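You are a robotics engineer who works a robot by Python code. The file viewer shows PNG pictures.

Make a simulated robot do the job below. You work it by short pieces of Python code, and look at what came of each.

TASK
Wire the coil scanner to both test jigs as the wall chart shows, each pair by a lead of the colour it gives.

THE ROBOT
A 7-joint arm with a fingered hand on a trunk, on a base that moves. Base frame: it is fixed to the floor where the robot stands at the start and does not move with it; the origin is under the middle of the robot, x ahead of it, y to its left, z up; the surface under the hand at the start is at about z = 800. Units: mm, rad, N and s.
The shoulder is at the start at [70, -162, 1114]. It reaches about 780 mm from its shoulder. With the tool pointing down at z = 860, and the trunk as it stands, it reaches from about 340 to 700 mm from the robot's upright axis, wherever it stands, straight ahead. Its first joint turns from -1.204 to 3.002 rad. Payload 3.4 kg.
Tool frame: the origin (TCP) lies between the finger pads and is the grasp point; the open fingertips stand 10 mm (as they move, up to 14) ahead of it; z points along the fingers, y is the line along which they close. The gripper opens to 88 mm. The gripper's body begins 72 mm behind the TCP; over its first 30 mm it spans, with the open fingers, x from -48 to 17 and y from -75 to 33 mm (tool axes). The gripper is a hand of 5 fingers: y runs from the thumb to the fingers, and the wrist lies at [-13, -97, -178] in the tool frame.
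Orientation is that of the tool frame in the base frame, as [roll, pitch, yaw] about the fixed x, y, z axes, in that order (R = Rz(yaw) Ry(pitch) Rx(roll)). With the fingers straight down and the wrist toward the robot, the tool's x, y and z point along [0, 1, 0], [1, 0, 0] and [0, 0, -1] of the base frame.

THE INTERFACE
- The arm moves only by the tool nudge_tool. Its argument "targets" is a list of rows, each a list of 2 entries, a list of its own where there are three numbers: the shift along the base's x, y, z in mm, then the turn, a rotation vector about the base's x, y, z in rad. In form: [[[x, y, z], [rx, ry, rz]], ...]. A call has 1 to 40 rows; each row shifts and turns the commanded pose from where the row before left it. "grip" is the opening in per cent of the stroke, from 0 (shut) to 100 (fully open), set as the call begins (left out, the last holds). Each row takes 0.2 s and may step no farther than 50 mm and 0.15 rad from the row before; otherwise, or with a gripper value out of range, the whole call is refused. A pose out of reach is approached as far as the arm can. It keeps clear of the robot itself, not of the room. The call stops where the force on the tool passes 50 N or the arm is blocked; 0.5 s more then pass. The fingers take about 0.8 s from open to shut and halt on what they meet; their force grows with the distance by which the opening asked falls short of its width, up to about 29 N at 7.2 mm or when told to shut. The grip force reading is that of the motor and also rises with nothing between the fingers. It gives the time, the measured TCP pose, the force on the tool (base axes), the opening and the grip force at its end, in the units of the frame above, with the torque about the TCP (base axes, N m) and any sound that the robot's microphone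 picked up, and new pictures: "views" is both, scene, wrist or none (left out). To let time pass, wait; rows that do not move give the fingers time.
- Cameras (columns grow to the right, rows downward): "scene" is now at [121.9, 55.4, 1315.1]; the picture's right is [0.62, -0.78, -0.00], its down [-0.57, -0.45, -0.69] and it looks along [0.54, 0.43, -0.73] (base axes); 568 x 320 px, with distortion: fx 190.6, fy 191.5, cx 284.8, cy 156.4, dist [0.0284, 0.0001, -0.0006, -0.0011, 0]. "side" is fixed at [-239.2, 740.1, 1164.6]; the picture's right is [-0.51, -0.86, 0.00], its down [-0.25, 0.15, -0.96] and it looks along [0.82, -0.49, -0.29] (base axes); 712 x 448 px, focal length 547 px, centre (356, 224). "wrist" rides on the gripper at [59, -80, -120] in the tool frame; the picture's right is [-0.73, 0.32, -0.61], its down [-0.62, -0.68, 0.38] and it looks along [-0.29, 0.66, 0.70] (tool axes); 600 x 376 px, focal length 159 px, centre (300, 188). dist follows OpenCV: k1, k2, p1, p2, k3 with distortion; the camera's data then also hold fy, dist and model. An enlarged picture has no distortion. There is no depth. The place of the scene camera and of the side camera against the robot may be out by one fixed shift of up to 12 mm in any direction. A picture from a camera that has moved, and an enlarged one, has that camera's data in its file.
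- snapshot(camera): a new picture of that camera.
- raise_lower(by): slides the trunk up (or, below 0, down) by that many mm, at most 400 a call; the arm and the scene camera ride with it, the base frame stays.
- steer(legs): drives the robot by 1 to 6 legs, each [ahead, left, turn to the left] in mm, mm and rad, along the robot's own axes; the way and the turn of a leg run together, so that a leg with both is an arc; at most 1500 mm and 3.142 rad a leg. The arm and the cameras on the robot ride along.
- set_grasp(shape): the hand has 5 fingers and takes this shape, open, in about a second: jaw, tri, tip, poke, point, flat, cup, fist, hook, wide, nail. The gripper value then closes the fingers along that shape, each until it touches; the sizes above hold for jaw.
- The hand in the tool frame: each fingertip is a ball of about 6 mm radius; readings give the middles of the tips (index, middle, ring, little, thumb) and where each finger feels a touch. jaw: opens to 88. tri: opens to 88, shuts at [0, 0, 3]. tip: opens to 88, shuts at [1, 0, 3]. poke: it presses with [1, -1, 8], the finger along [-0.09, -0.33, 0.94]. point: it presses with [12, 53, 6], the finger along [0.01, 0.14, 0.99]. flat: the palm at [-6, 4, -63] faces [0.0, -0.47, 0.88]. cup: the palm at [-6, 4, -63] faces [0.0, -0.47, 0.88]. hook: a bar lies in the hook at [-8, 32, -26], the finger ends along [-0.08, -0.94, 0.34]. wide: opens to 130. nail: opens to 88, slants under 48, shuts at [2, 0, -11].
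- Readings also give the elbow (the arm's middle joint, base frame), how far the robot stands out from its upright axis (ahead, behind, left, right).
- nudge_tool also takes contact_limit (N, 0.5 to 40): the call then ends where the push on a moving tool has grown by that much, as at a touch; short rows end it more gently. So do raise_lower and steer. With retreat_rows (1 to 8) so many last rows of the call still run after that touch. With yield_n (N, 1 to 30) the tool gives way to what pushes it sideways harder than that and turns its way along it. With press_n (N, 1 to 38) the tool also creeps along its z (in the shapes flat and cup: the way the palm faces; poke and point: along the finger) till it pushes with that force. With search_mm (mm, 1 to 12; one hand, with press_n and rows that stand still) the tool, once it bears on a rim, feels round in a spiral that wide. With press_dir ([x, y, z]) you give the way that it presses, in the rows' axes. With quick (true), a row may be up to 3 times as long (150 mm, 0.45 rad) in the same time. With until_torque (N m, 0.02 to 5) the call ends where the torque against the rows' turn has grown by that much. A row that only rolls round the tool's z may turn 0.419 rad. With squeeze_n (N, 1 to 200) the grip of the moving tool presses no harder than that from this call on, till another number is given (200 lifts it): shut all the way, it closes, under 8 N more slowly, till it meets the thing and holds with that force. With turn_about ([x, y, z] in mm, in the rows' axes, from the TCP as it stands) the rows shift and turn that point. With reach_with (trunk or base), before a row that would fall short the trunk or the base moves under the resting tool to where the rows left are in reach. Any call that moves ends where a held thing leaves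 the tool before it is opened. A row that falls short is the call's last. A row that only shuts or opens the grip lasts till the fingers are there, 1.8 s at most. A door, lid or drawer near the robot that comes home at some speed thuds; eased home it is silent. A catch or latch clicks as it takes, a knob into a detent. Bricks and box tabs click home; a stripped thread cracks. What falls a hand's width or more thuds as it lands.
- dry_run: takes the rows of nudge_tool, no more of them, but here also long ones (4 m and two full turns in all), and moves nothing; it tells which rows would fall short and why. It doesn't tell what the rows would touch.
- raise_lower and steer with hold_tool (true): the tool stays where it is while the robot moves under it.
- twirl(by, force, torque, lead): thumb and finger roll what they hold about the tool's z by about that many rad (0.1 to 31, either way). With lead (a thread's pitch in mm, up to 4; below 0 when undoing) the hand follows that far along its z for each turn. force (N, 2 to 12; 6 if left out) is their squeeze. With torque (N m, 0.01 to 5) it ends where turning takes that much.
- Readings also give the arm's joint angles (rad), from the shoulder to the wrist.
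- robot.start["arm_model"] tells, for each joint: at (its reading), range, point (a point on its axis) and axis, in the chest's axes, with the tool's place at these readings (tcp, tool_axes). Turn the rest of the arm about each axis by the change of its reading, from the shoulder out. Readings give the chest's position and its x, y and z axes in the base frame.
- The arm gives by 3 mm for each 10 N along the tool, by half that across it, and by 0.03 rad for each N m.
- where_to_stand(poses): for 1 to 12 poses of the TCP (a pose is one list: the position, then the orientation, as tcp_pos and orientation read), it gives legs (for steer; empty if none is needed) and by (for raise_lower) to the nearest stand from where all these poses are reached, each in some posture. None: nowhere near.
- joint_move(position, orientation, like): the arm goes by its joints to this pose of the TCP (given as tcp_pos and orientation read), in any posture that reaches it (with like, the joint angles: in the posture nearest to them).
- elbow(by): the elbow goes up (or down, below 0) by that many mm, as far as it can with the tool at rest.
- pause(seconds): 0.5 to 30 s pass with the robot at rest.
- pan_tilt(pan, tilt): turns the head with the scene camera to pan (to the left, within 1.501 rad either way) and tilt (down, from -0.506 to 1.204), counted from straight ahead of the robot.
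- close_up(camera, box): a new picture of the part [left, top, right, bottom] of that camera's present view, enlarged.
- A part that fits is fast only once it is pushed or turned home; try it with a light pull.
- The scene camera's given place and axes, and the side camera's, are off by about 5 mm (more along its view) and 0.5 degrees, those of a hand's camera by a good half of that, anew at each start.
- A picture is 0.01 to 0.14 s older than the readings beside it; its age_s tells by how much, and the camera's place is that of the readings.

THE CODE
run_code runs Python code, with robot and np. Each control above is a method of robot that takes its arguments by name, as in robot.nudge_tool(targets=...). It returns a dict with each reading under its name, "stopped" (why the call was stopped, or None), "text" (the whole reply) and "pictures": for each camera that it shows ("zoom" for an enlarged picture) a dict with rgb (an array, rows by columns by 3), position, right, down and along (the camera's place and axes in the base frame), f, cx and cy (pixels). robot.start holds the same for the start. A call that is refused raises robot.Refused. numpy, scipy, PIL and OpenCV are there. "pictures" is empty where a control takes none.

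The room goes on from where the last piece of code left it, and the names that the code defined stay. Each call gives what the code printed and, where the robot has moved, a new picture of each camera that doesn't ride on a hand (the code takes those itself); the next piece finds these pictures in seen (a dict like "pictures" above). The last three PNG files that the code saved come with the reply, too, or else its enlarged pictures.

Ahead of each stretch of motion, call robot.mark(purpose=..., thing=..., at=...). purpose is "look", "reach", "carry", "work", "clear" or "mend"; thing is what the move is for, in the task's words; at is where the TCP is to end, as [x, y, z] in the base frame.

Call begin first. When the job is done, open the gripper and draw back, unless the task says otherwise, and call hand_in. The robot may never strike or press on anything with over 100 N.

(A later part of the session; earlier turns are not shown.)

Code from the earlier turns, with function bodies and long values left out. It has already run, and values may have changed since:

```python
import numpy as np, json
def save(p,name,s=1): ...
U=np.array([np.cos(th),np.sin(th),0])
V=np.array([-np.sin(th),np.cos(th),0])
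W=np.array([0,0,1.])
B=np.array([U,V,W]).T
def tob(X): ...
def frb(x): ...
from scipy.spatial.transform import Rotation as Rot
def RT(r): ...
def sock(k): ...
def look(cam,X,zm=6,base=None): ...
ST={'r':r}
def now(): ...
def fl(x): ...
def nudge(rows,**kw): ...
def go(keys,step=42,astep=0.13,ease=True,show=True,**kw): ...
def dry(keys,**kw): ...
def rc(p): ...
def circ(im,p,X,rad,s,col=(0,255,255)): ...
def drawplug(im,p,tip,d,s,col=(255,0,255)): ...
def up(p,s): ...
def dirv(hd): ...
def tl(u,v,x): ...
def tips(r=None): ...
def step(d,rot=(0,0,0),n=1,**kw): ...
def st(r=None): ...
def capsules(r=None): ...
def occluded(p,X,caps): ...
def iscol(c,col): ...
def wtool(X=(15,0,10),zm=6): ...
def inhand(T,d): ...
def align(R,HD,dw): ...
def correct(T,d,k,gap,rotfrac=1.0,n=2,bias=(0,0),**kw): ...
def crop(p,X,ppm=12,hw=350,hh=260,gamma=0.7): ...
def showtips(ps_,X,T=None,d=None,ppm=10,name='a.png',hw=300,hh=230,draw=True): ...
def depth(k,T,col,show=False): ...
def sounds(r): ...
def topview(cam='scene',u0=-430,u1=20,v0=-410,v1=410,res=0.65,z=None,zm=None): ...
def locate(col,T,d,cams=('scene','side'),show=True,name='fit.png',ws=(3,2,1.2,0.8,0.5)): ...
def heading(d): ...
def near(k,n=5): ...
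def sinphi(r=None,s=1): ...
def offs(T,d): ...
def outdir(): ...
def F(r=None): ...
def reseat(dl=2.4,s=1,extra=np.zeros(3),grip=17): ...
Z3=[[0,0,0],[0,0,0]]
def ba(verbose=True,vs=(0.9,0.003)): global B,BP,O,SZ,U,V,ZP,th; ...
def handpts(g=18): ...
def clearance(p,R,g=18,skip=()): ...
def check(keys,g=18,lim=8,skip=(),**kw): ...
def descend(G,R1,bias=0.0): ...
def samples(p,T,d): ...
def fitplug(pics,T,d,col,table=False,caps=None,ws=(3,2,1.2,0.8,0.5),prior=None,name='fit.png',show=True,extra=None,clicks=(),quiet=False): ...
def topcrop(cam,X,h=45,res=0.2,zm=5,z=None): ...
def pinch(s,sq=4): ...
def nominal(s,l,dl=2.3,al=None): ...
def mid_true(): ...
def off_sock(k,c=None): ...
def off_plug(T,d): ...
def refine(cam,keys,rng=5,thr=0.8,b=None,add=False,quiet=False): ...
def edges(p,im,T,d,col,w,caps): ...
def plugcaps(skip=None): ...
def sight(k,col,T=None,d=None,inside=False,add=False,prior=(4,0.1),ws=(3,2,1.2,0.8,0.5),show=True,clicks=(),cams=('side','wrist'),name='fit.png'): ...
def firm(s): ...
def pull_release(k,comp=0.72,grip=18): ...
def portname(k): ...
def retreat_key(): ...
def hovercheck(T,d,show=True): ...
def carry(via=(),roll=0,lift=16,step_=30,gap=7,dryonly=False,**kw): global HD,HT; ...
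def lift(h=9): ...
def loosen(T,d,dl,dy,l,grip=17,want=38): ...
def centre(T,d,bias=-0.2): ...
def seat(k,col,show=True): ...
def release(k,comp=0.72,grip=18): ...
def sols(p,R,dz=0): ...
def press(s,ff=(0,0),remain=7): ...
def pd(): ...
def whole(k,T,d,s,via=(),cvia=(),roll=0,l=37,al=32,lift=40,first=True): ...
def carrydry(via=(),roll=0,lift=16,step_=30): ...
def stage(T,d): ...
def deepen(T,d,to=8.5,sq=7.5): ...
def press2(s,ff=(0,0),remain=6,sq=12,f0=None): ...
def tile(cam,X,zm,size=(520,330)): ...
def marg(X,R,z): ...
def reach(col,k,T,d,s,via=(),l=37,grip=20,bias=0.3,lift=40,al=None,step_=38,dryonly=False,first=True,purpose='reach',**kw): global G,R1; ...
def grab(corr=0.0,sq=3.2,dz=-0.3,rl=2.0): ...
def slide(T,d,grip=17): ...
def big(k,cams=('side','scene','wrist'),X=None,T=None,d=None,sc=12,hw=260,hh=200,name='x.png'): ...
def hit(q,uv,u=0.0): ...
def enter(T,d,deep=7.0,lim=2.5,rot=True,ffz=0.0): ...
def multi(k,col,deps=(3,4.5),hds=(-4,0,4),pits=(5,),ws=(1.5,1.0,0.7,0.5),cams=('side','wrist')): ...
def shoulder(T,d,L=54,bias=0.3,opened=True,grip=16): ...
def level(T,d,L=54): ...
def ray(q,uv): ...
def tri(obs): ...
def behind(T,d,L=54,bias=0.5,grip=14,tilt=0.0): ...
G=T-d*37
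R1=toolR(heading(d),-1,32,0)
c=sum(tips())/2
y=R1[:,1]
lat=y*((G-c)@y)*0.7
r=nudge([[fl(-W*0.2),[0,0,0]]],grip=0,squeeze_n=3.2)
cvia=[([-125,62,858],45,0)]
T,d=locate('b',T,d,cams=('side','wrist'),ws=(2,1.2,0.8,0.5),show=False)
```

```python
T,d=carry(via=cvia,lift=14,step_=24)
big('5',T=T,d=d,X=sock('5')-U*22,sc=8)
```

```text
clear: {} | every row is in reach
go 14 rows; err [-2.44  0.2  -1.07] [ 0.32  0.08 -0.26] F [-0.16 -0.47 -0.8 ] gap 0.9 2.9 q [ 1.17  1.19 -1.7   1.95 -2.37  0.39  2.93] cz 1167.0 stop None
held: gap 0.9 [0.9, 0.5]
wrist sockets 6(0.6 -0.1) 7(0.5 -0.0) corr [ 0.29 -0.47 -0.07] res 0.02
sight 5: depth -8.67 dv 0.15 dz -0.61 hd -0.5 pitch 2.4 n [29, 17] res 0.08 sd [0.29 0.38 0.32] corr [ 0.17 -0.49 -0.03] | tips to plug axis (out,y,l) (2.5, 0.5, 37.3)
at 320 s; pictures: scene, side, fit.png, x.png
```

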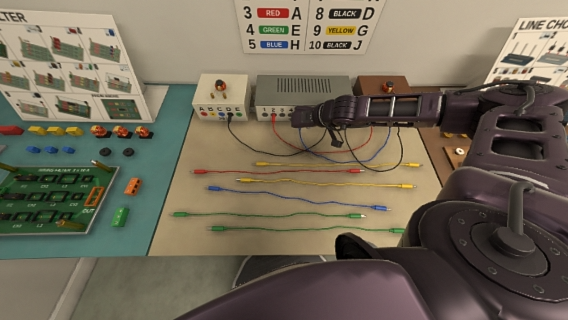

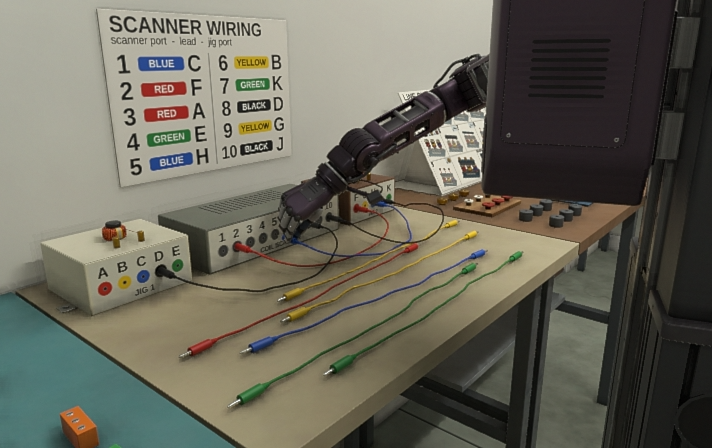

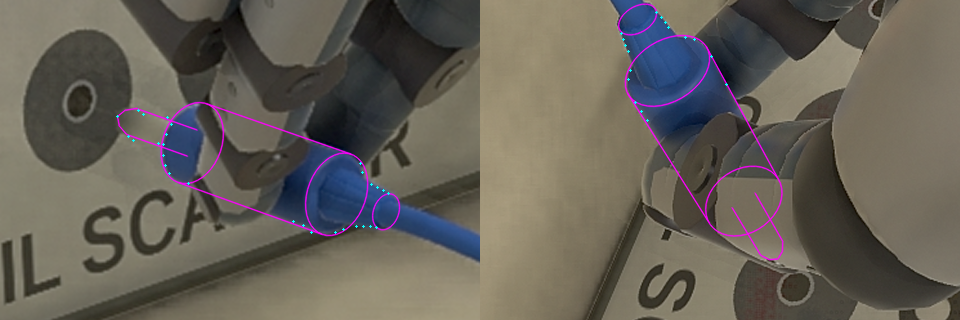

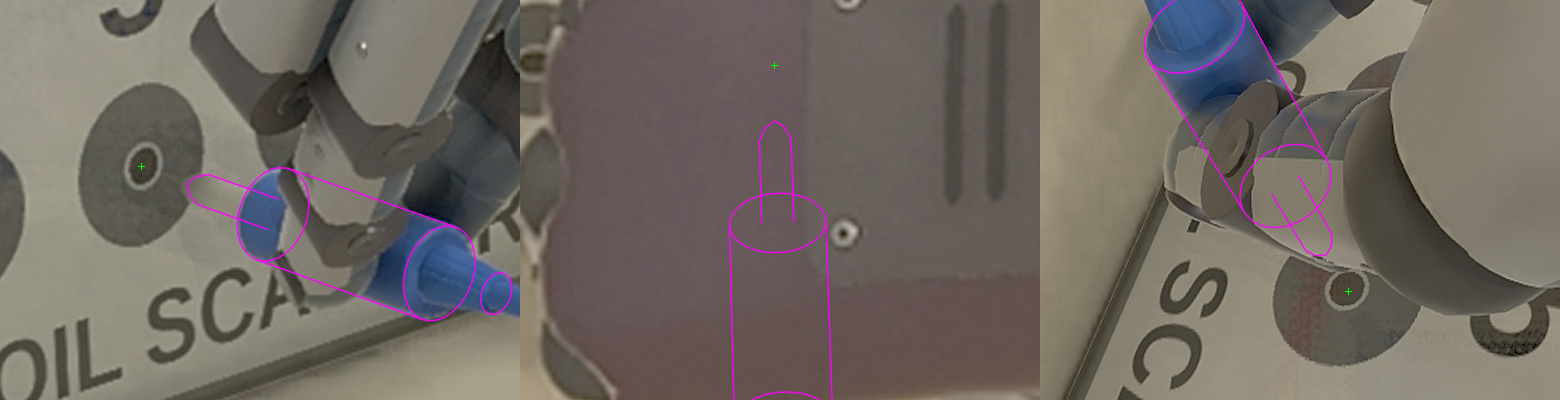

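```python
Rc,pc_=RT(now());Q=Rot.from_rotvec(np.cross(d,U)).as_matrix()
t=dry([(pc_+U*6+W*2,Q@Rc),(pc_+U*28+W*2,Q@Rc)],step=5);print(t[:200])
if t.startswith('every'):
    T,d=enter(T,d,deep=3.6,lim=2.0);print(now()['joint angles'])
```

```text
every row is in reach
fingertips at the last pose, as now bent (base frame): [[671.0, 365.0, 837.0], [658.0, 349.0, 884.0], [668.0, 349.0, 897.0], [674.0, 351.0, 906.0], [678.0, 347.0, 840.0]]
enter: depth by arm 4.1 F [-0.35 -0.73 -0.6 ] gap 0.9 3.1 [0.3, 1.6] 18.7 
wrist sockets 6(-0.6 -0.5) 7(-0.5 -0.5) corr [-0.37  0.44  0.68] res 0.04
sight 5: depth 3.16 dv -0.03 dz 0.03 hd 1.0 pitch 0.2 n [28, 21] res 0.05 sd [0.21 0.16 0.14] corr [-0.6   0.38  0.81] | tips to plug axis (out,y,l) (3.22, -0.99, 37.1)
[1.227, 1.171, -1.721, 1.883, -2.117, 0.389, 2.717]
at 322 s; pictures: scene, side, fit.png
```

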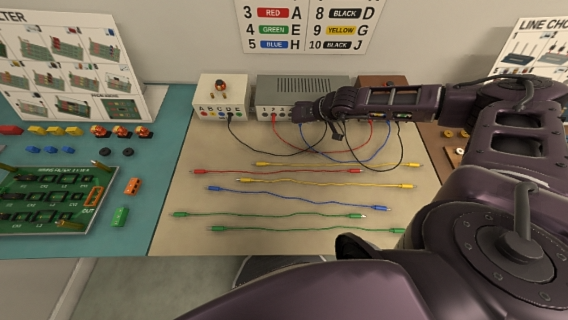

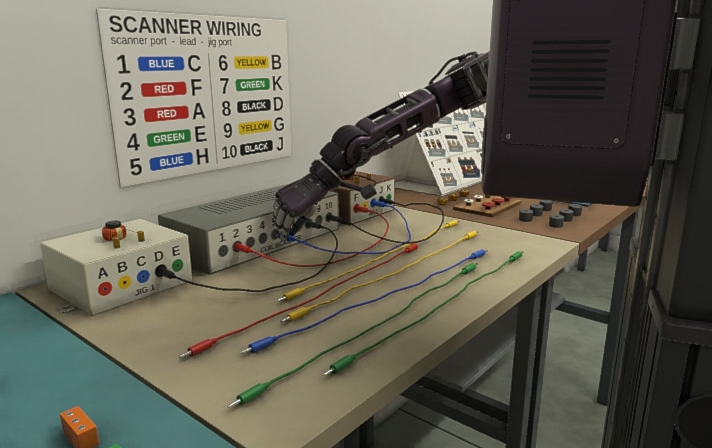

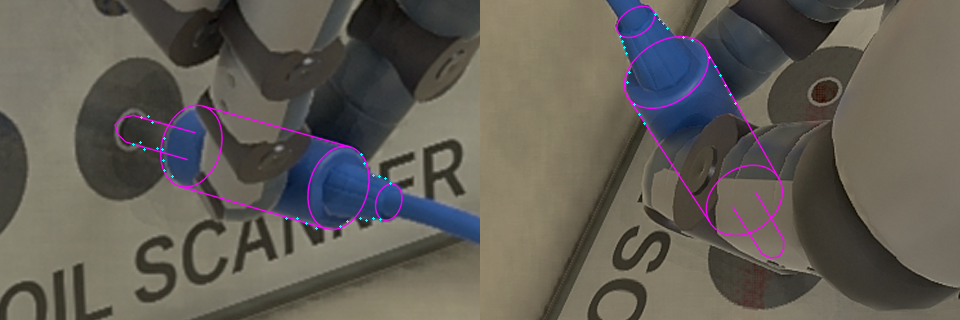

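```python
def deepen(T,d,to=9.3,sq=10):
    k,s=ST['k'],ST['s'];dep=(T-sock(k))@U
    if dep>=7.5: return T
    du=(to-dep)+4.0*0.6;lat=np.array([-0.5,-0.3])
    r=nudge([[fl(U*0.6),[0,0,0]]]+[[fl(np.r_[du-0.6,lat]@B.T/2),[0,0,0]]]*2,squeeze_n=sq)
    print('deepen: F',F(),'dist %.1f'%pd(),r['gripper_force'],sinphi(s=s));return T+U*(to-dep)*(1 if pd()>14 else 0.4)
T=deepen(T,d)
T,d=sight('5','b',T,d,prior=(3,0.08),inside=True,ws=(2,1.2,0.8,0.5));print(np.array(off_sock('5')[:3]))
```

```text
deepen: F [0.16 0.16 0.7 ] dist 9.5 5.0 [None, None]
wrist sockets 6(-0.8 -0.3) 7(-0.8 -0.3) corr [-0.16  0.76  0.4 ] res 0.02
sight 5: depth 3.15 dv 0.09 dz 0.42 hd 5.5 pitch 12.5 n [50, 33] res 0.14 sd [0.2  0.14 0.13] corr [-0.53  0.66  0.54] | tips to plug axis (out,y,l) (9.92, -1.7, 26.8)
[ 4.57  0.72 25.22]
at 323 s; pictures: scene, side, fit.png
```

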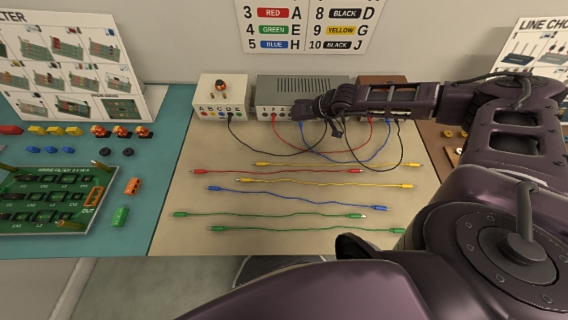

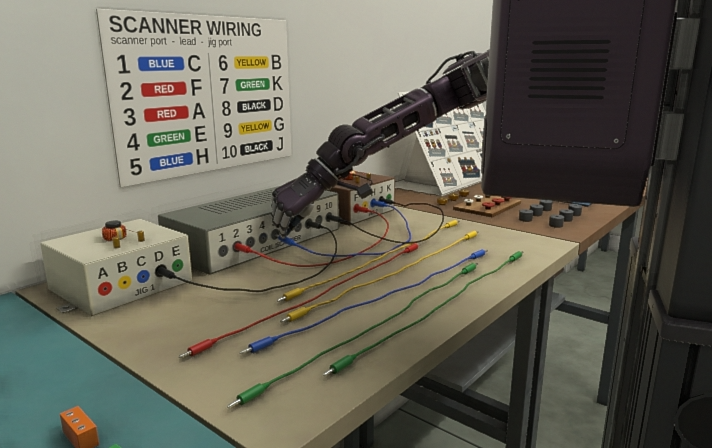

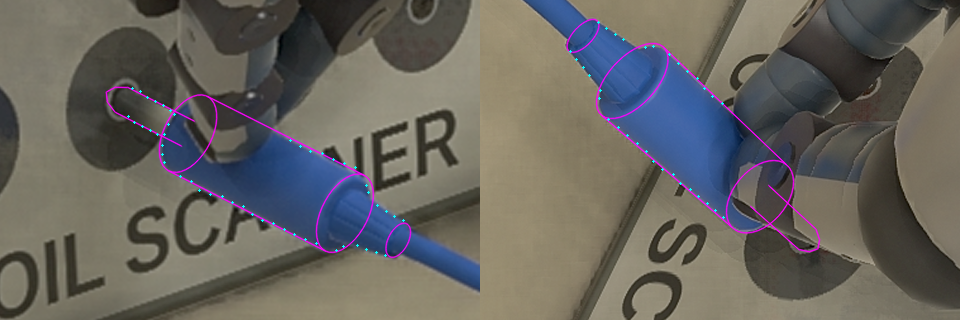

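```python
robot.mark(purpose='mend',thing='blue lead, plug into 5',at=fl(np.array(now()['tcp_pos'])-U*6-W*9))
r=nudge([[fl(W*1.5),[0,0,0]],[fl(-U*4-V*1.0),[0,0,0]],[fl(-U*3-V*0.7),[0,0,0]]],grip=20);print(pd(),F())
T,d=sight('5','b',T,d,prior=(3,0.1),inside=True,ws=(3,2,1.2,0.8,0.5));print(np.array(off_sock('5')[:3]))
```

```text
29.8 [-0.09  0.03  0.7 ]
wrist sockets 6(-0.1 0.5) 7(-0.1 0.7) corr [-0.27  0.05 -0.4 ] res 0.04
sight 5: depth 3.49 dv 0.05 dz 0.13 hd 4.0 pitch 7.8 n [32, 31] res 0.18 sd [0.24 0.16 0.16] corr [-0.45  0.01 -0.22] | tips to plug axis (out,y,l) (8.07, -1.13, 35.3)
[ 3.41  1.27 32.59]
at 324 s; pictures: scene, side, fit.png
```

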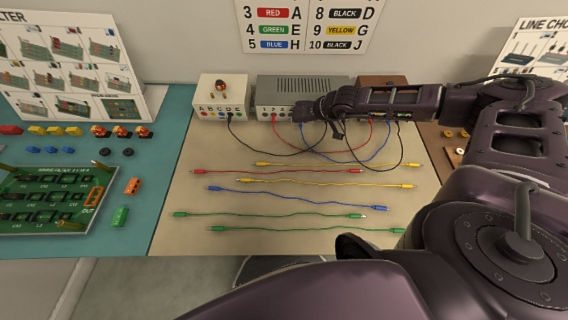

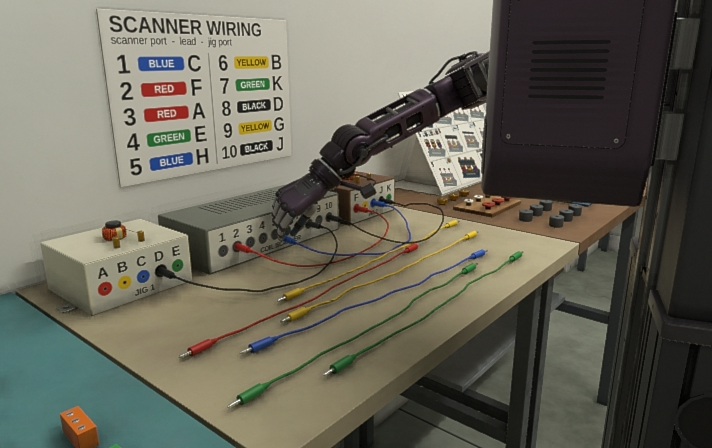

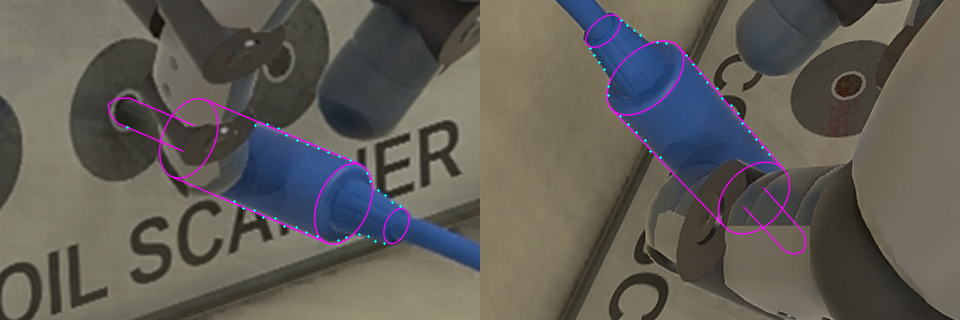

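```python
def torelief(T,d,L=53.5,bias=0.5):
    k,s=ST['k'],ST['s'];c=mid_true();n=W-d*(W@d);n/=np.linalg.norm(n);o=(T-d*L-n*bias)-c
    robot.mark(purpose='work',thing=ST['thing'],at=fl(np.array(now()['tcp_pos'])+o+U*12+W*4))
    m=max(1,int(np.ceil(np.linalg.norm(o)/9)));w=[1.0] if m==1 else list(np.r_[np.ones(m-1),0.6]/(m-0.4))
    r=nudge([[fl(o*x),[0,0,0]] for x in w]);print('at relief',off_plug(T,d),F())
    r=nudge([Z3],grip=0,squeeze_n=4);t=sinphi(s=s);print('relief pinch: dist',pd(),t,F(),r['gripper_force'])
    return pd()>11.5 and None not in t and -1.8<np.mean(t)<1.1
ok=torelief(T,d);print(ok)
T,d=sight('5','b',T,d,prior=(2,0.06),inside=True,ws=(2,1.2,0.8,0.5));print(np.array(off_sock('5')[:3]))
```

```text
at relief (0.47, 0.37, 53.7) [-0.29 -0.54 -0.3 ]
relief pinch: dist 14.7 [0.9, 1.1] [-0.69  0.76  0.2 ] 3.8
True
wrist sockets 6(-0.2 0.1) 7(-0.3 0.1) corr [ 0.2   0.27 -0.21] res 0.02
sight 5: depth 2.83 dv 0.11 dz 0.03 hd 4.7 pitch 7.8 n [29, 1] res 0.04 sd [0.23 0.16 0.13] corr [ 0.2   0.28 -0.21] | tips to plug axis (out,y,l) (0.61, -0.76, 52.5)
[-6.46  3.4  49.15]
at 326 s; pictures: scene, side, fit.png
```

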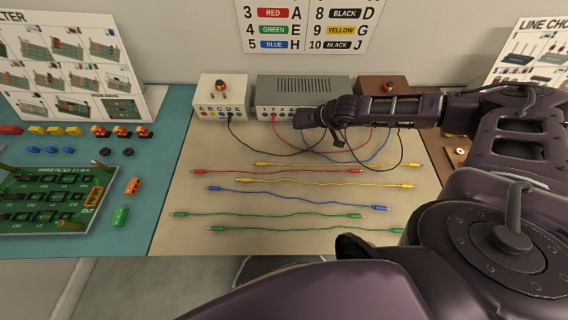

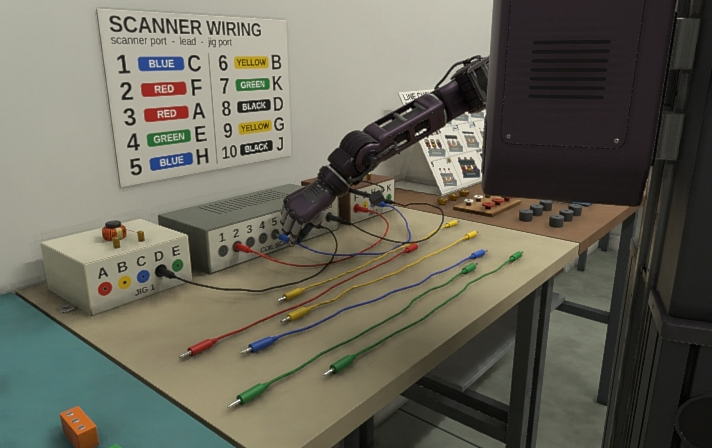

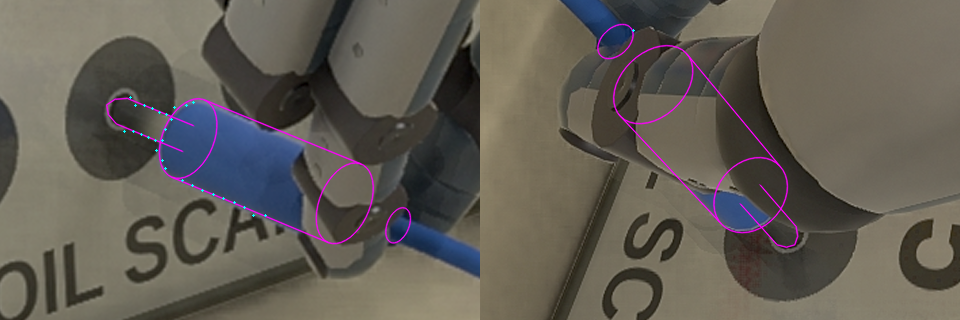

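```python
def level(T,d,to=9.5,frac=0.8,sq=5):
    k,s=ST['k'],ST['s'];Rt,pt=RT(now());c=np.cross(d,U);Q=Rot.from_rotvec(c).as_matrix();X=mid_true()
    dep=(T-sock(k))@U;P=sock(k)+U*min(dep,2.0);sh=(Q-np.eye(3))@(X-P);du=to-dep+2.2;rv=c*frac
    rows=[[fl(sh*0.5+U*0.4),fl(rv*0.5)],[fl(sh*0.5+U*0.9),fl(rv*0.5)],[fl(U*(du-1.3)/2),[0,0,0]],[fl(U*(du-1.3)/2),[0,0,0]]]
    t=robot.dry_run(targets=rows+[[fl(U*7),[0,0,0]]]*2)['text']
    if not t.startswith('every'): print(t[:300]);return False
    r=nudge(rows,squeeze_n=sq);print('level+push',sh@B,'dist',pd(),sinphi(s=s),F(),r['gripper_force'])
    return pd()>10.5 and F()[0]>-7
ok=level(T,d);print(ok)
T,d=sight('5','b',sock('5')+U*9,U,prior=(3,0.08),inside=True,ws=(2,1.2,0.8,0.5));print(np.array(off_sock('5')[:3]))
```

```text
level+push [-0.51  4.19  6.99] dist 13.7 [-0.0, 0.7] [-3.2  -1.02  0.8 ] 4.9
True
wrist sockets 6(-0.3 1.1) 7(-0.2 1.1) corr [-0.49  0.12 -0.78] res 0.02
sight 5: depth 9.79 dv 0.07 dz 0.30 hd 0.5 pitch 2.3 n [20, 2] res 0.10 sd [0.24 0.2  0.18] corr [-0.47  0.12 -0.79] | tips to plug axis (out,y,l) (1.17, -0.41, 52.3)
[-0.6  -0.02 42.54]
at 327 s; pictures: scene, side, fit.png
```

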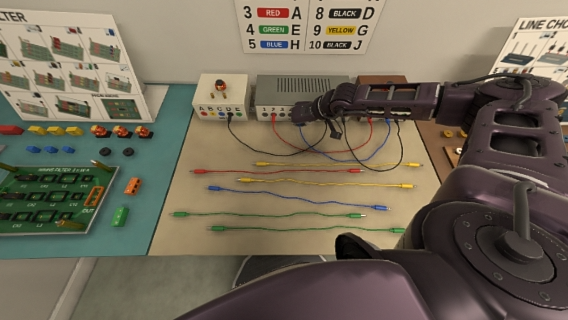

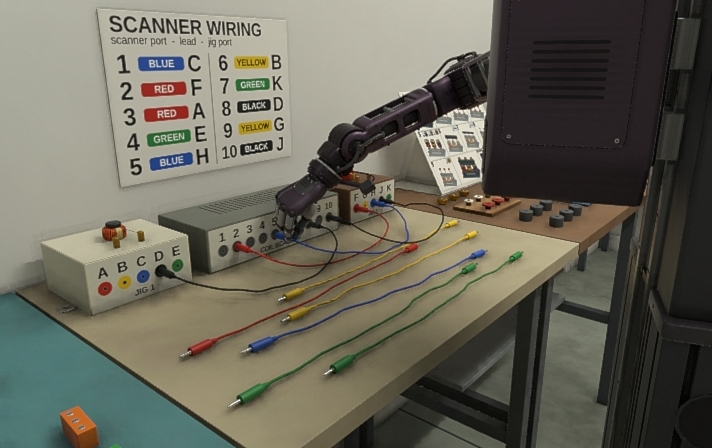

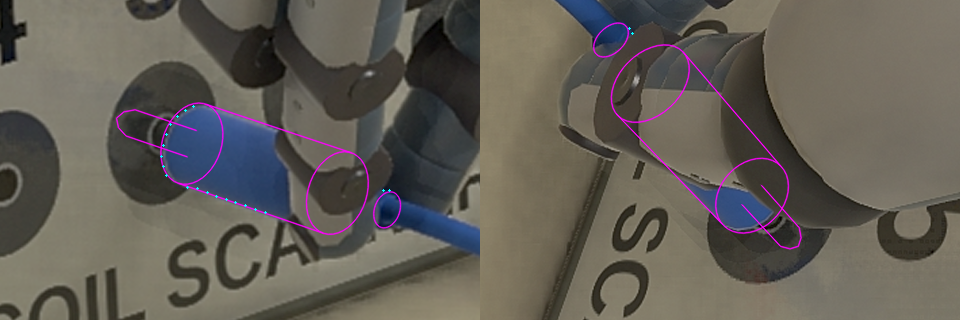

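```python
def press2(s,ff=(0,0),remain=6,sq=10):
    tot=np.zeros(3);f0=max(0,-F()[0]);seq=[(remain+(9.5-f0)*0.6,9-f0,3),(4,3,1),(3,1,1),(2.5,1,1),(2,1,1),(2,1,1)];snapd=False
    for i,(du,df,n) in enumerate(seq):
        f=F() if i else np.zeros(3)
        lat=np.array(ff)*df+np.clip(f[1:]*0.4,-1.5,1.5)*(np.abs(f[1:])>1.2);dd=np.r_[du,lat];tot+=dd
        r=step(dd,n=n,**({'squeeze_n':sq} if i==0 else {}));snapd=bool(sounds(r));t=sinphi(s=s)
        print(' push',F(),sounds(r),'u %.1f'%tob(sum(tips())/2)[0],t,'dist',pd(),r['gripper_force'])
        if snapd or F()[0]<-18 or pd()<9.5 or abs(F()[2])>3.6: break
    if snapd and F()[0]>-13 and pd()>9.5:
        du=np.clip((14.5+F()[0])*0.6+1.0,2,4.5);r=step([du,*(np.array(ff)*2)]);tot+=np.r_[du,np.array(ff)*2];print(' home',F(),'u %.1f'%tob(sum(tips())/2)[0],pd())
    ST['lat']=tot[1:];return snapd
ok=press2(-1,ff=(-0.12,0.12),remain=6.2,sq=10);print(ok)
dep,n,im=seat('5','b');print(dep,n);save(im,'s.png')
```

```text
push [-12.59  -0.69   1.1 ] [] u -38.4 [0.9, 0.1] dist 13.2 10.5
 push [-9.83  0.28  2.  ] ['heard: snap'] u -34.8 [2.1, 1.9] dist 13.9 5.0
 home [-16.19   0.85   1.8 ] u -34.0 13.6
True
15.66862558029596 [22]
at 330 s; pictures: scene, side, s.png
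```

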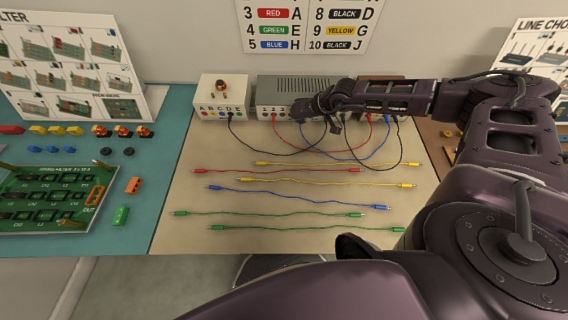

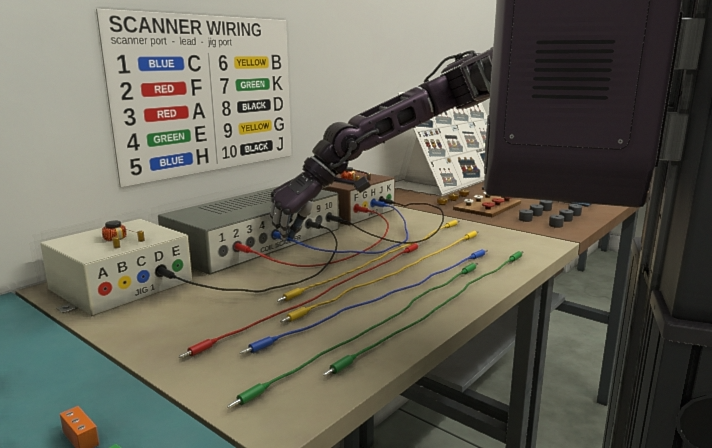

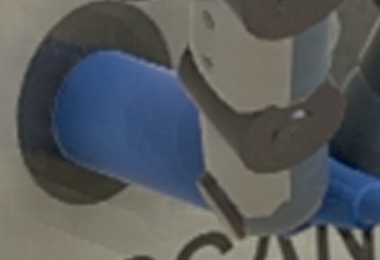

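```python
release('5',comp=0.75,grip=16)
T,d=locate('y',frb([-176,-370,0]),dirv(-90),cams=('side','scene'),ws=(3,2,1.2,0.8,0.5));print(tob(T),heading(d))
via=[([-110,-80,905],-15,-1),([-175,-290,895],-75,-1)]
cvia=[([-215,-330,835],-85,0),([-250,-250,855],-65,0),([-235,-110,875],-30,0),([-140,-20,870],-3,0)]
whole('6',T,d,-1,via=via,cvia=cvia)
reach('y','6',T,d,-1,via=via,dryonly=True,step_=45)
tv=topview('scene',u0=-400,res=0.7,zm=2);save(tv,'tv.png')
```

```text
open 17.4 [ 0.1   0.28 -0.4 ]
fit tip [-176.97 -371.31  806.55] hd -93.1 pitch 0.0 n [62, 62] med res 0.08 sd [0.07 0.11 0.  ]
[-176.97 -371.31  806.55] -93.11924538080505
whole: 12 rows; would fall short: row 4, 5, 6, 8, 9, 10 (row 4: joint 5, 6, 7 at its end (1 is at the shoulder); short by 21.0 mm and 0.105 rad; another posture of the arm reaches the last pose; with reach_with the robot looks for a place from which the rows are in reach)
clear: {} | would fall short: row 13, 14, 15 (row 13: joint 5, 6, 7 at its end (1 is at the shoulder); short by 8.0 mm and 0.052 rad; another posture of the arm reaches the last pose; with reach_with the robot looks for a place from which the rows are in reach)
at 332 s; pictures: scene, side, fit.png, tv.png
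```

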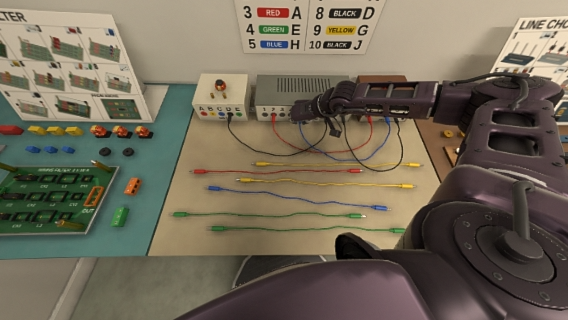

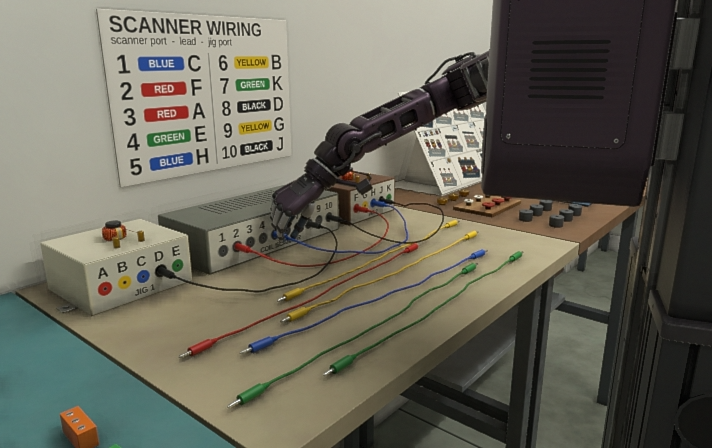

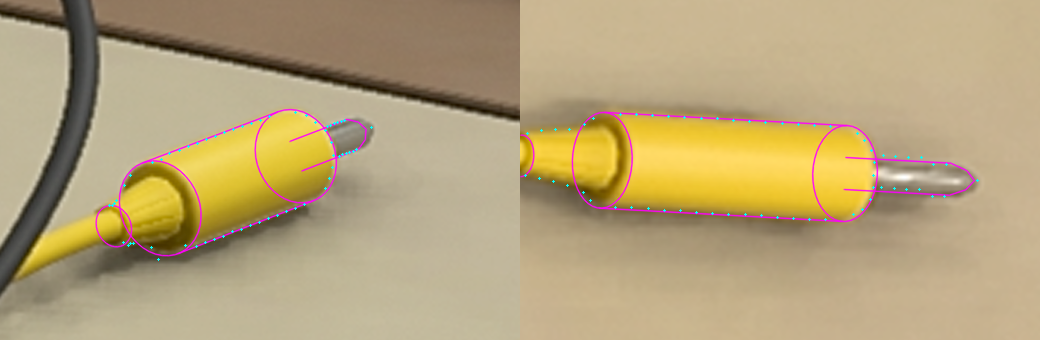

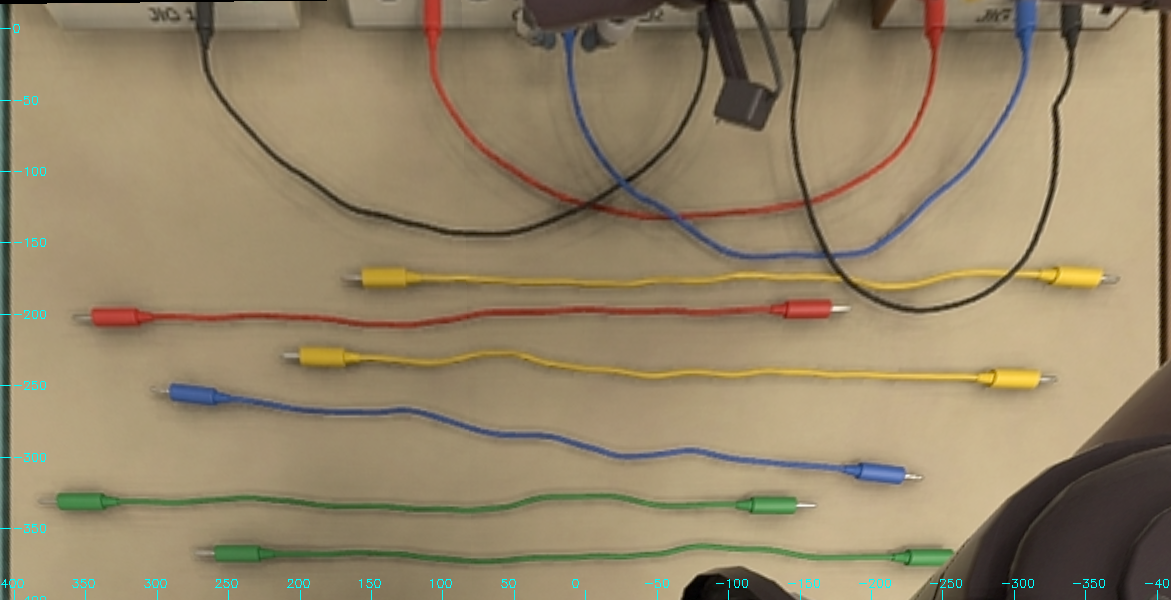

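```python
k0=retreat_key();k0=(k0[0]-U*8,k0[1])
robot.mark(purpose='clear',thing='blue lead, plug in 5',at=fl(k0[0]+W*88))
go([k0],step=20)
r=robot.raise_lower(by=88);ST['r']=r;print(r['chest position'],r['joint angles'],r['elbow'],tob(r['tcp_pos']))
for via in ([([-130,-130,930],-35,-1),([-175,-295,890],-80,-1)],[([-150,-60,930],-45,-1),([-175,-295,890],-88,-1)],[([-110,-200,930],-5,-1),([-160,-310,900],-55,-1)]):
    whole('6',T,d,-1,via=via,cvia=cvia,first=False)
    reach('y','6',T,d,-1,via=via,dryonly=True,step_=45,first=False)
```

```text
go 3 rows; err [ 0.42  0.59 -0.39] [0. 0. 0.] F [ 0.09 -1.3  -0.1 ] gap 17.4 0.1 q [ 1.24  1.2  -1.65  1.96 -2.01  0.52  2.76] cz 1165.6 stop None
[128.1, 210.5, 1253.4] [1.241, 1.197, -1.66, 1.955, -2.014, 0.518, 2.768] [557.3, -6.2, 1206.3] [-52.1   15.83 947.4 ]
whole: 11 rows; would fall short: row 2, 3, 4, 5, 7, 8, 9, 10 (row 2: joint 5 at its end (1 is at the shoulder); short by 25.0 mm and 0.105 rad; another posture of the arm reaches the last pose; with reach_with the robot looks for a place from which the rows are in reach)
clear: {} | would fall short: row 11, 12, 13 (row 11: joint 5 at its end (1 is at the shoulder); short by 30.0 mm and 0.14 rad; another posture of the arm reaches the last pose; with reach_with the robot looks for a place from which the rows are in reach)
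whole: 11 rows; would fall short: row 1, 2, 3, 4, 5, 7, 8, 9, 10 (row 1: joint 5 at its end (1 is at the shoulder); short by 24.0 mm and 0.14 rad; another posture of the arm reaches the last pose; with reach_with the robot looks for a place from which the rows are in reach)
clear: {} | would fall short: row 5, 6, 7, 9, 11, 12 (row 5: joint 5, 7 at its end (1 is at the shoulder); short by 8.0 mm and 0.052 rad; another posture of the arm reaches the last pose; with reach_with the robot looks for a place from which the rows are in reach)
whole: 11 rows; every row is in reach
clear: {} | every row is in reach
at 335 s; pictures: scene, side
```

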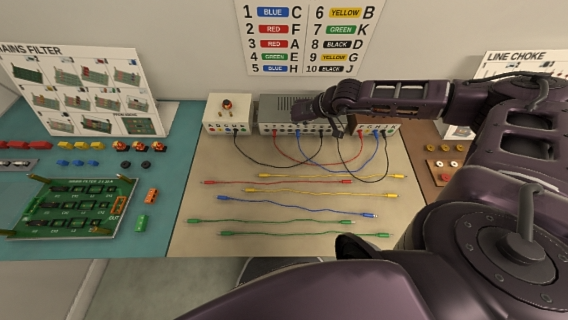

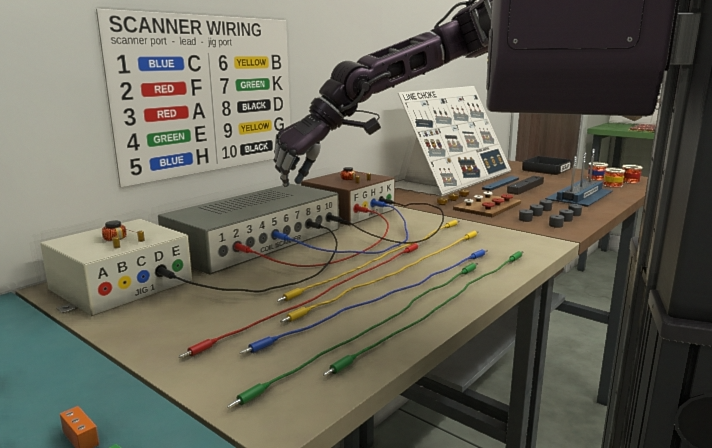

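```python
via=[([-110,-200,930],-5,-1),([-165,-325,895],-60,-1)]
cvia=[([-232,-335,838],-85,0),([-255,-245,860],-62,0),([-235,-110,878],-28,0),([-140,-20,870],-3,0)]
r=whole('6',T,d,-1,via=via,cvia=cvia,first=False)
if r['text'].startswith('every'):
    reach('y','6',T,d,-1,via=via,step_=45,first=False,lift=45)
    c=hovercheck(T,d)
```

```text
whole: 11 rows; every row is in reach
clear: {} | every row is in reach
go 18 rows; err [-1.19  0.6   1.21] [-0.36  0.34  0.14] F [-0.06  0.76  0.8 ] gap 19.5 0.0 q [ 0.85  1.5  -2.01  1.94 -0.07 -1.12  1.72] cz 1254.9 stop None
hover: wrist-vs-fixed lateral -1.4 along -0.7, hd diff -1.1 n [33]; tips lateral off -1.0, height 14.6
at 340 s; pictures: scene, side, h.png
```

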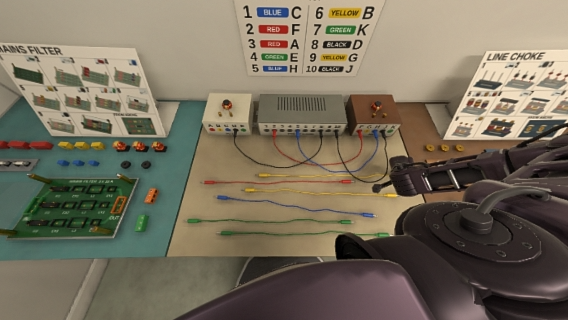

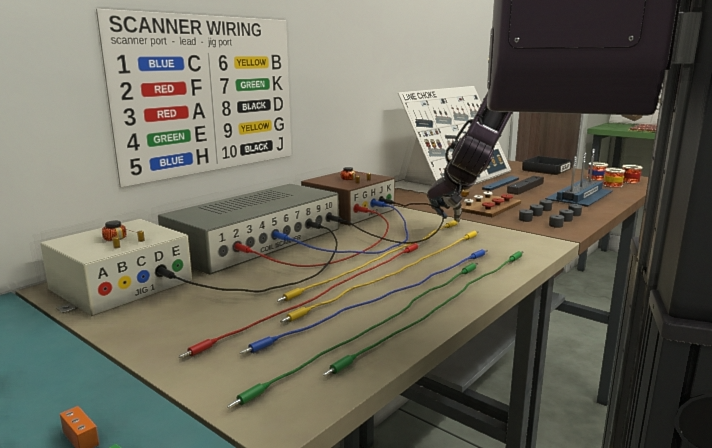

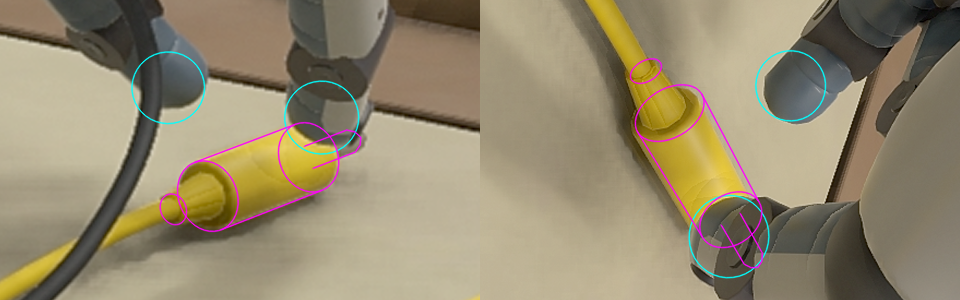

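```python
ok=grab(c,rl=0.8)
if ok and carrydry(via=cvia,step_=26):
    T,d=carry(via=cvia,lift=14,step_=26)
    if T is not None: big('6',T=T,d=d,X=sock('6')-U*22,sc=8,cams=('side','wrist'))
```

```text
touch down: heights [0.6, 1.7] F [-0.39 -1.14  1.4 ] [[1.5, 16.5, 10.0], None, None, None, None] stop
pinch dist 20.5 gap 7.1 gf 3.0 below [3.6, 2.6] F [ 1.3  -0.23  4.6 ] [ 1.  11.   4.3] [-0.4 -9.3  1.9] [[2.1, 10.7, 7.9], None, None, None, [1.6, -4.7, 3.7]]
carry+push: 26 every row is in reach
clear: {} | every row is in reach
go 22 rows; err [-1.1   0.65  1.03] [-0.03  0.14 -0.08] F [-0.44  0.89 -0.7 ] gap 4.4 3.1 q [ 1.13  1.1  -1.95  1.7  -0.08 -0.13  0.59] cz 1256.2 stop None
held: gap 4.4 [2.3, 2.4]
wrist sockets 7(0.2 -0.6) 9(0.2 -0.5) E(0.1 -0.7) corr [ 0.   -0.1   0.78] res 0.01
sight 6: depth -8.11 dv -0.62 dz -2.41 hd -0.0 pitch -0.7 n [39, 23] res 0.15 sd [0.28 0.4  0.22] corr [-0.12 -0.1   0.7 ] | tips to plug axis (out,y,l) (5.15, -1.01, 37.0)
at 348 s; pictures: scene, side, fit.png, x.png
```

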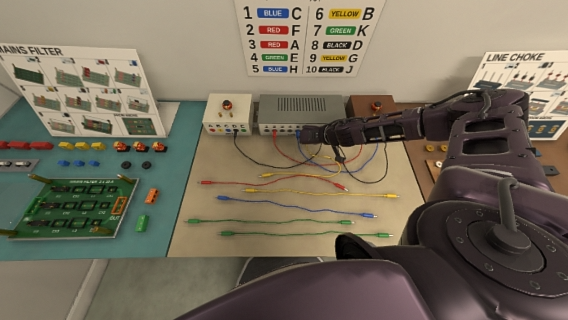

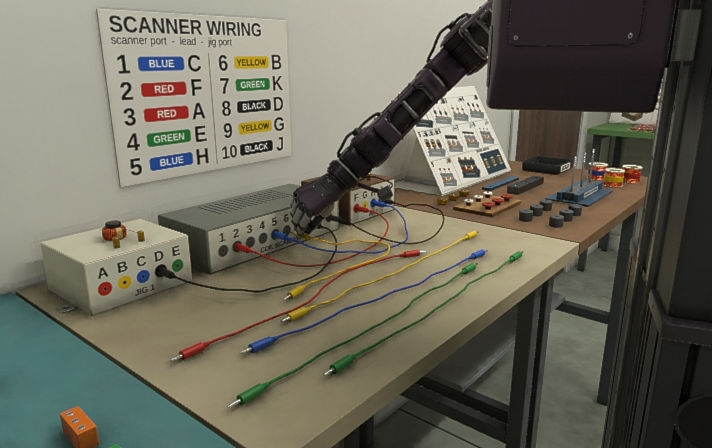

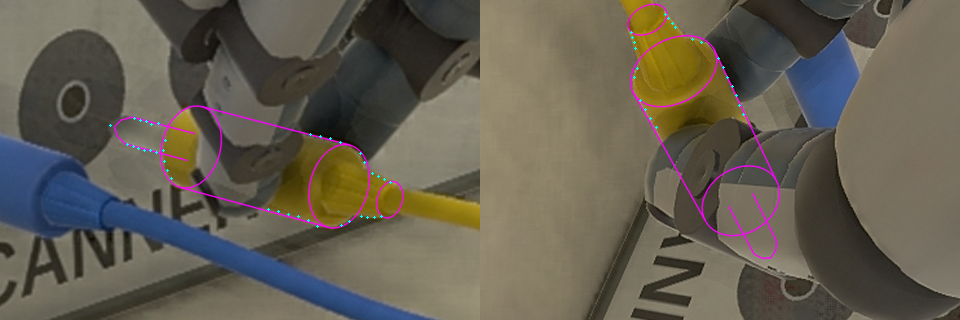

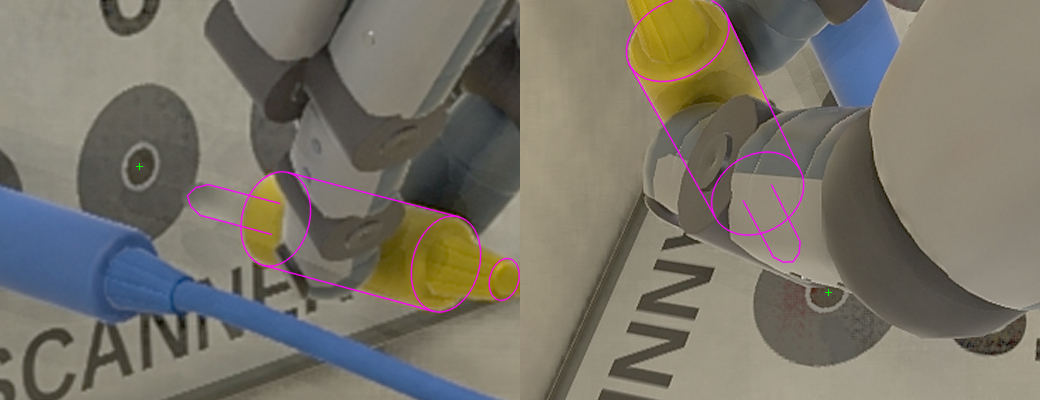

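```python
T,d=enter(T,d,deep=5.2,lim=2.0,rot=False,ffz=0.3)
```

```text
enter: depth by arm 2.1 F [0.13 0.06 0.3 ] gap 3.3 2.7 [0.5, 1.6] 20.2 stopped in row 6: the force on the tool changed by
wrist sockets 7(-0.2 -1.2) 9(-0.1 -1.1) E(-1.0 -1.7) corr [-0.23  0.07  1.33] res 0.01
sight 6: depth 1.69 dv 0.56 dz -0.48 hd 2.8 pitch -0.4 n [40, 23] res 0.15 sd [0.23 0.38 0.25] corr [-0.29  0.07  1.33] | tips to plug axis (out,y,l) (4.33, -0.62, 36.7)
at 350 s; pictures: scene, side, fit.png
```

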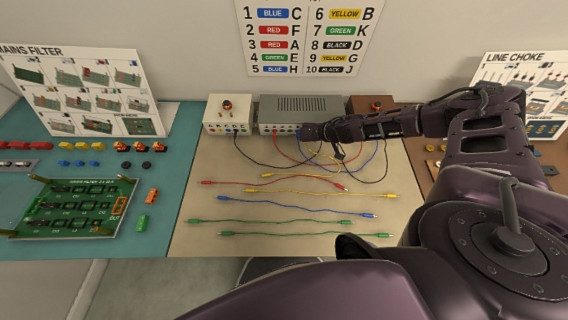

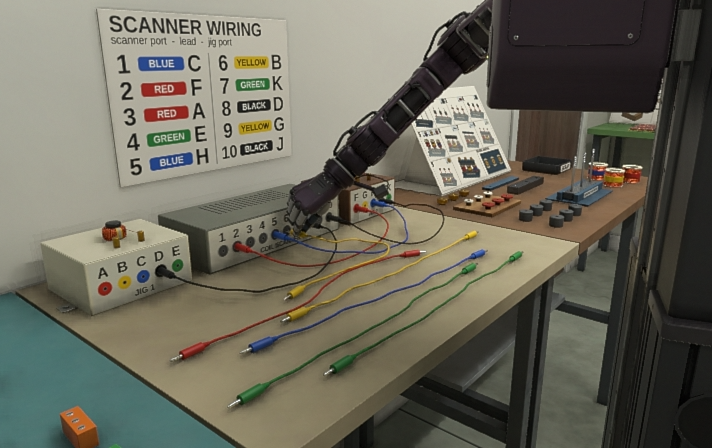

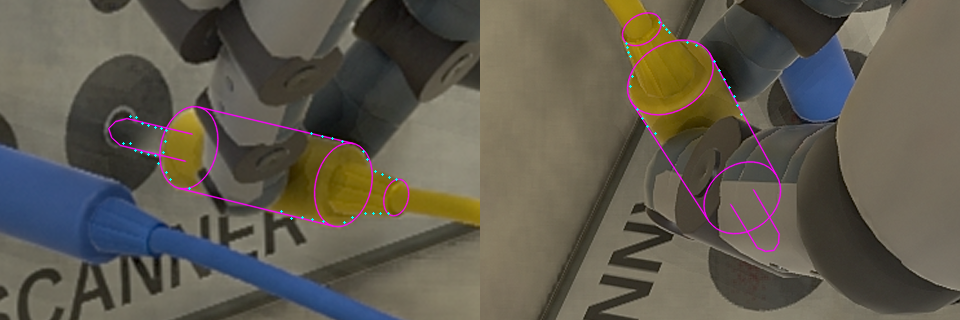

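```python
r=step([3.4,-0.2,0.3],n=2);print(F(),pd(),sinphi(s=-1))
T,d=sight('6','y',sock('6')+U*4.5,d,prior=(3,0.08),inside=True,ws=(2,1.2,0.8,0.5));print(np.array(off_sock('6')[:3]))
```

```text
[-1.48  0.61  0.2 ] 20.2 [0.2, 1.2]
wrist sockets 7(-0.5 1.1) 9(-0.1 1.1) E(-2.8 0.9) corr [-1.04  0.16 -0.53] res 0.01
sight 6: depth 4.13 dv -0.03 dz 0.04 hd 1.4 pitch 0.2 n [31, 22] res 0.07 sd [0.2  0.17 0.14] corr [-1.14  0.17 -0.52] | tips to plug axis (out,y,l) (2.36, -1.76, 38.2)
[ 2.27 -0.81 34.06]
at 351 s; pictures: scene, side, fit.png
```

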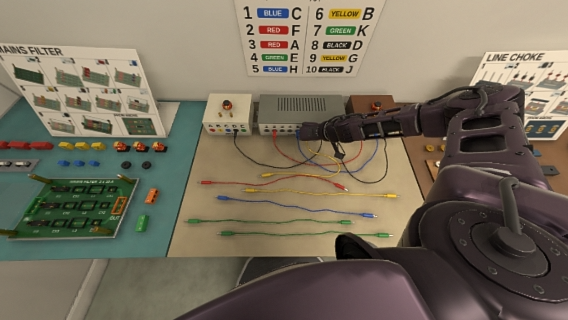

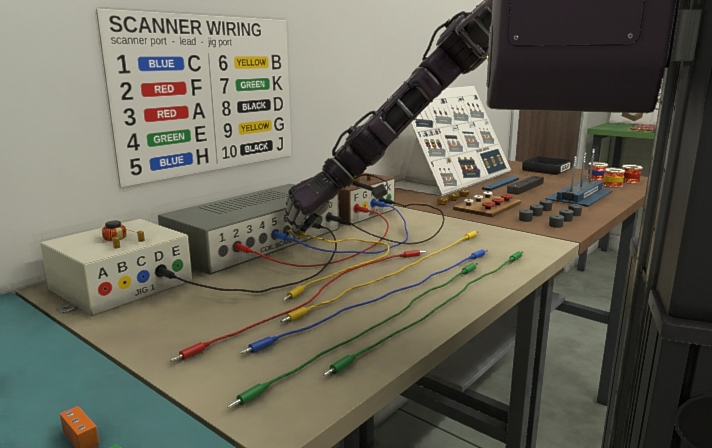

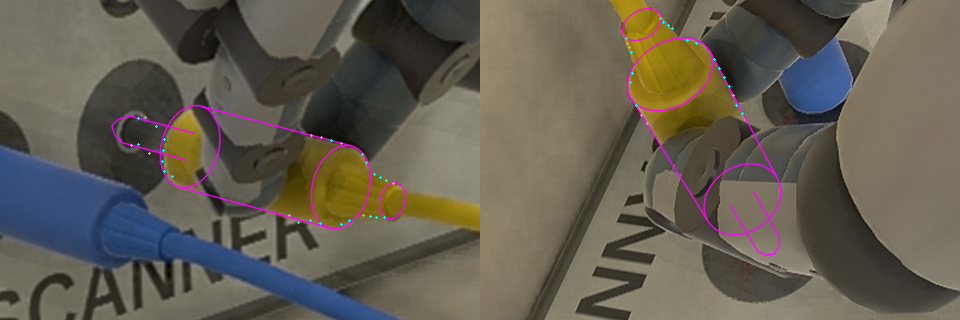

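```python
def slide(T,d,grip=16,L=44,dn=1.5):
    k=ST['k'];dl,dy,l=off_plug(T,d);a,b,c_,yv=off_sock(k);f0=max(0,-F()[0])
    o=outdir()*dn-U*max(2,L-l)
    r=nudge([[fl(-U*f0*0.3),[0,0,0]],[fl(o*0.4),[0,0,0]],[fl(o*0.6),[0,0,0]]],grip=grip);print('loose: dist',pd(),'F',F())
    d0=U*np.cos(0.08)+W*np.sin(0.08)
    return sight(k,ST['col'],sock(k)+U*4.0,d0,prior=(3,0.1),inside=True,ws=(3,2,1.2,0.8,0.5))
T,d=slide(T,d);print(np.array(off_sock('6')[:3]))
```

```text
loose: dist 26.0 F [ 0.26  0.44 -1.  ]
wrist sockets 7(-0.4 -0.0) 9(-0.4 0.0) E(0.2 -0.2) corr [ 0.07  0.49 -0.  ] res 0.01
sight 6: depth 1.73 dv 0.02 dz -0.08 hd -0.3 pitch 10.9 n [10, 0] res 0.18 sd [2.4  0.17 0.47] corr [ 0.06  0.49 -0.  ] | tips to plug axis (out,y,l) (8.06, 0.29, 40.1)
[ 0.38  0.05 39.16]
at 353 s; pictures: scene, side, fit.png
```

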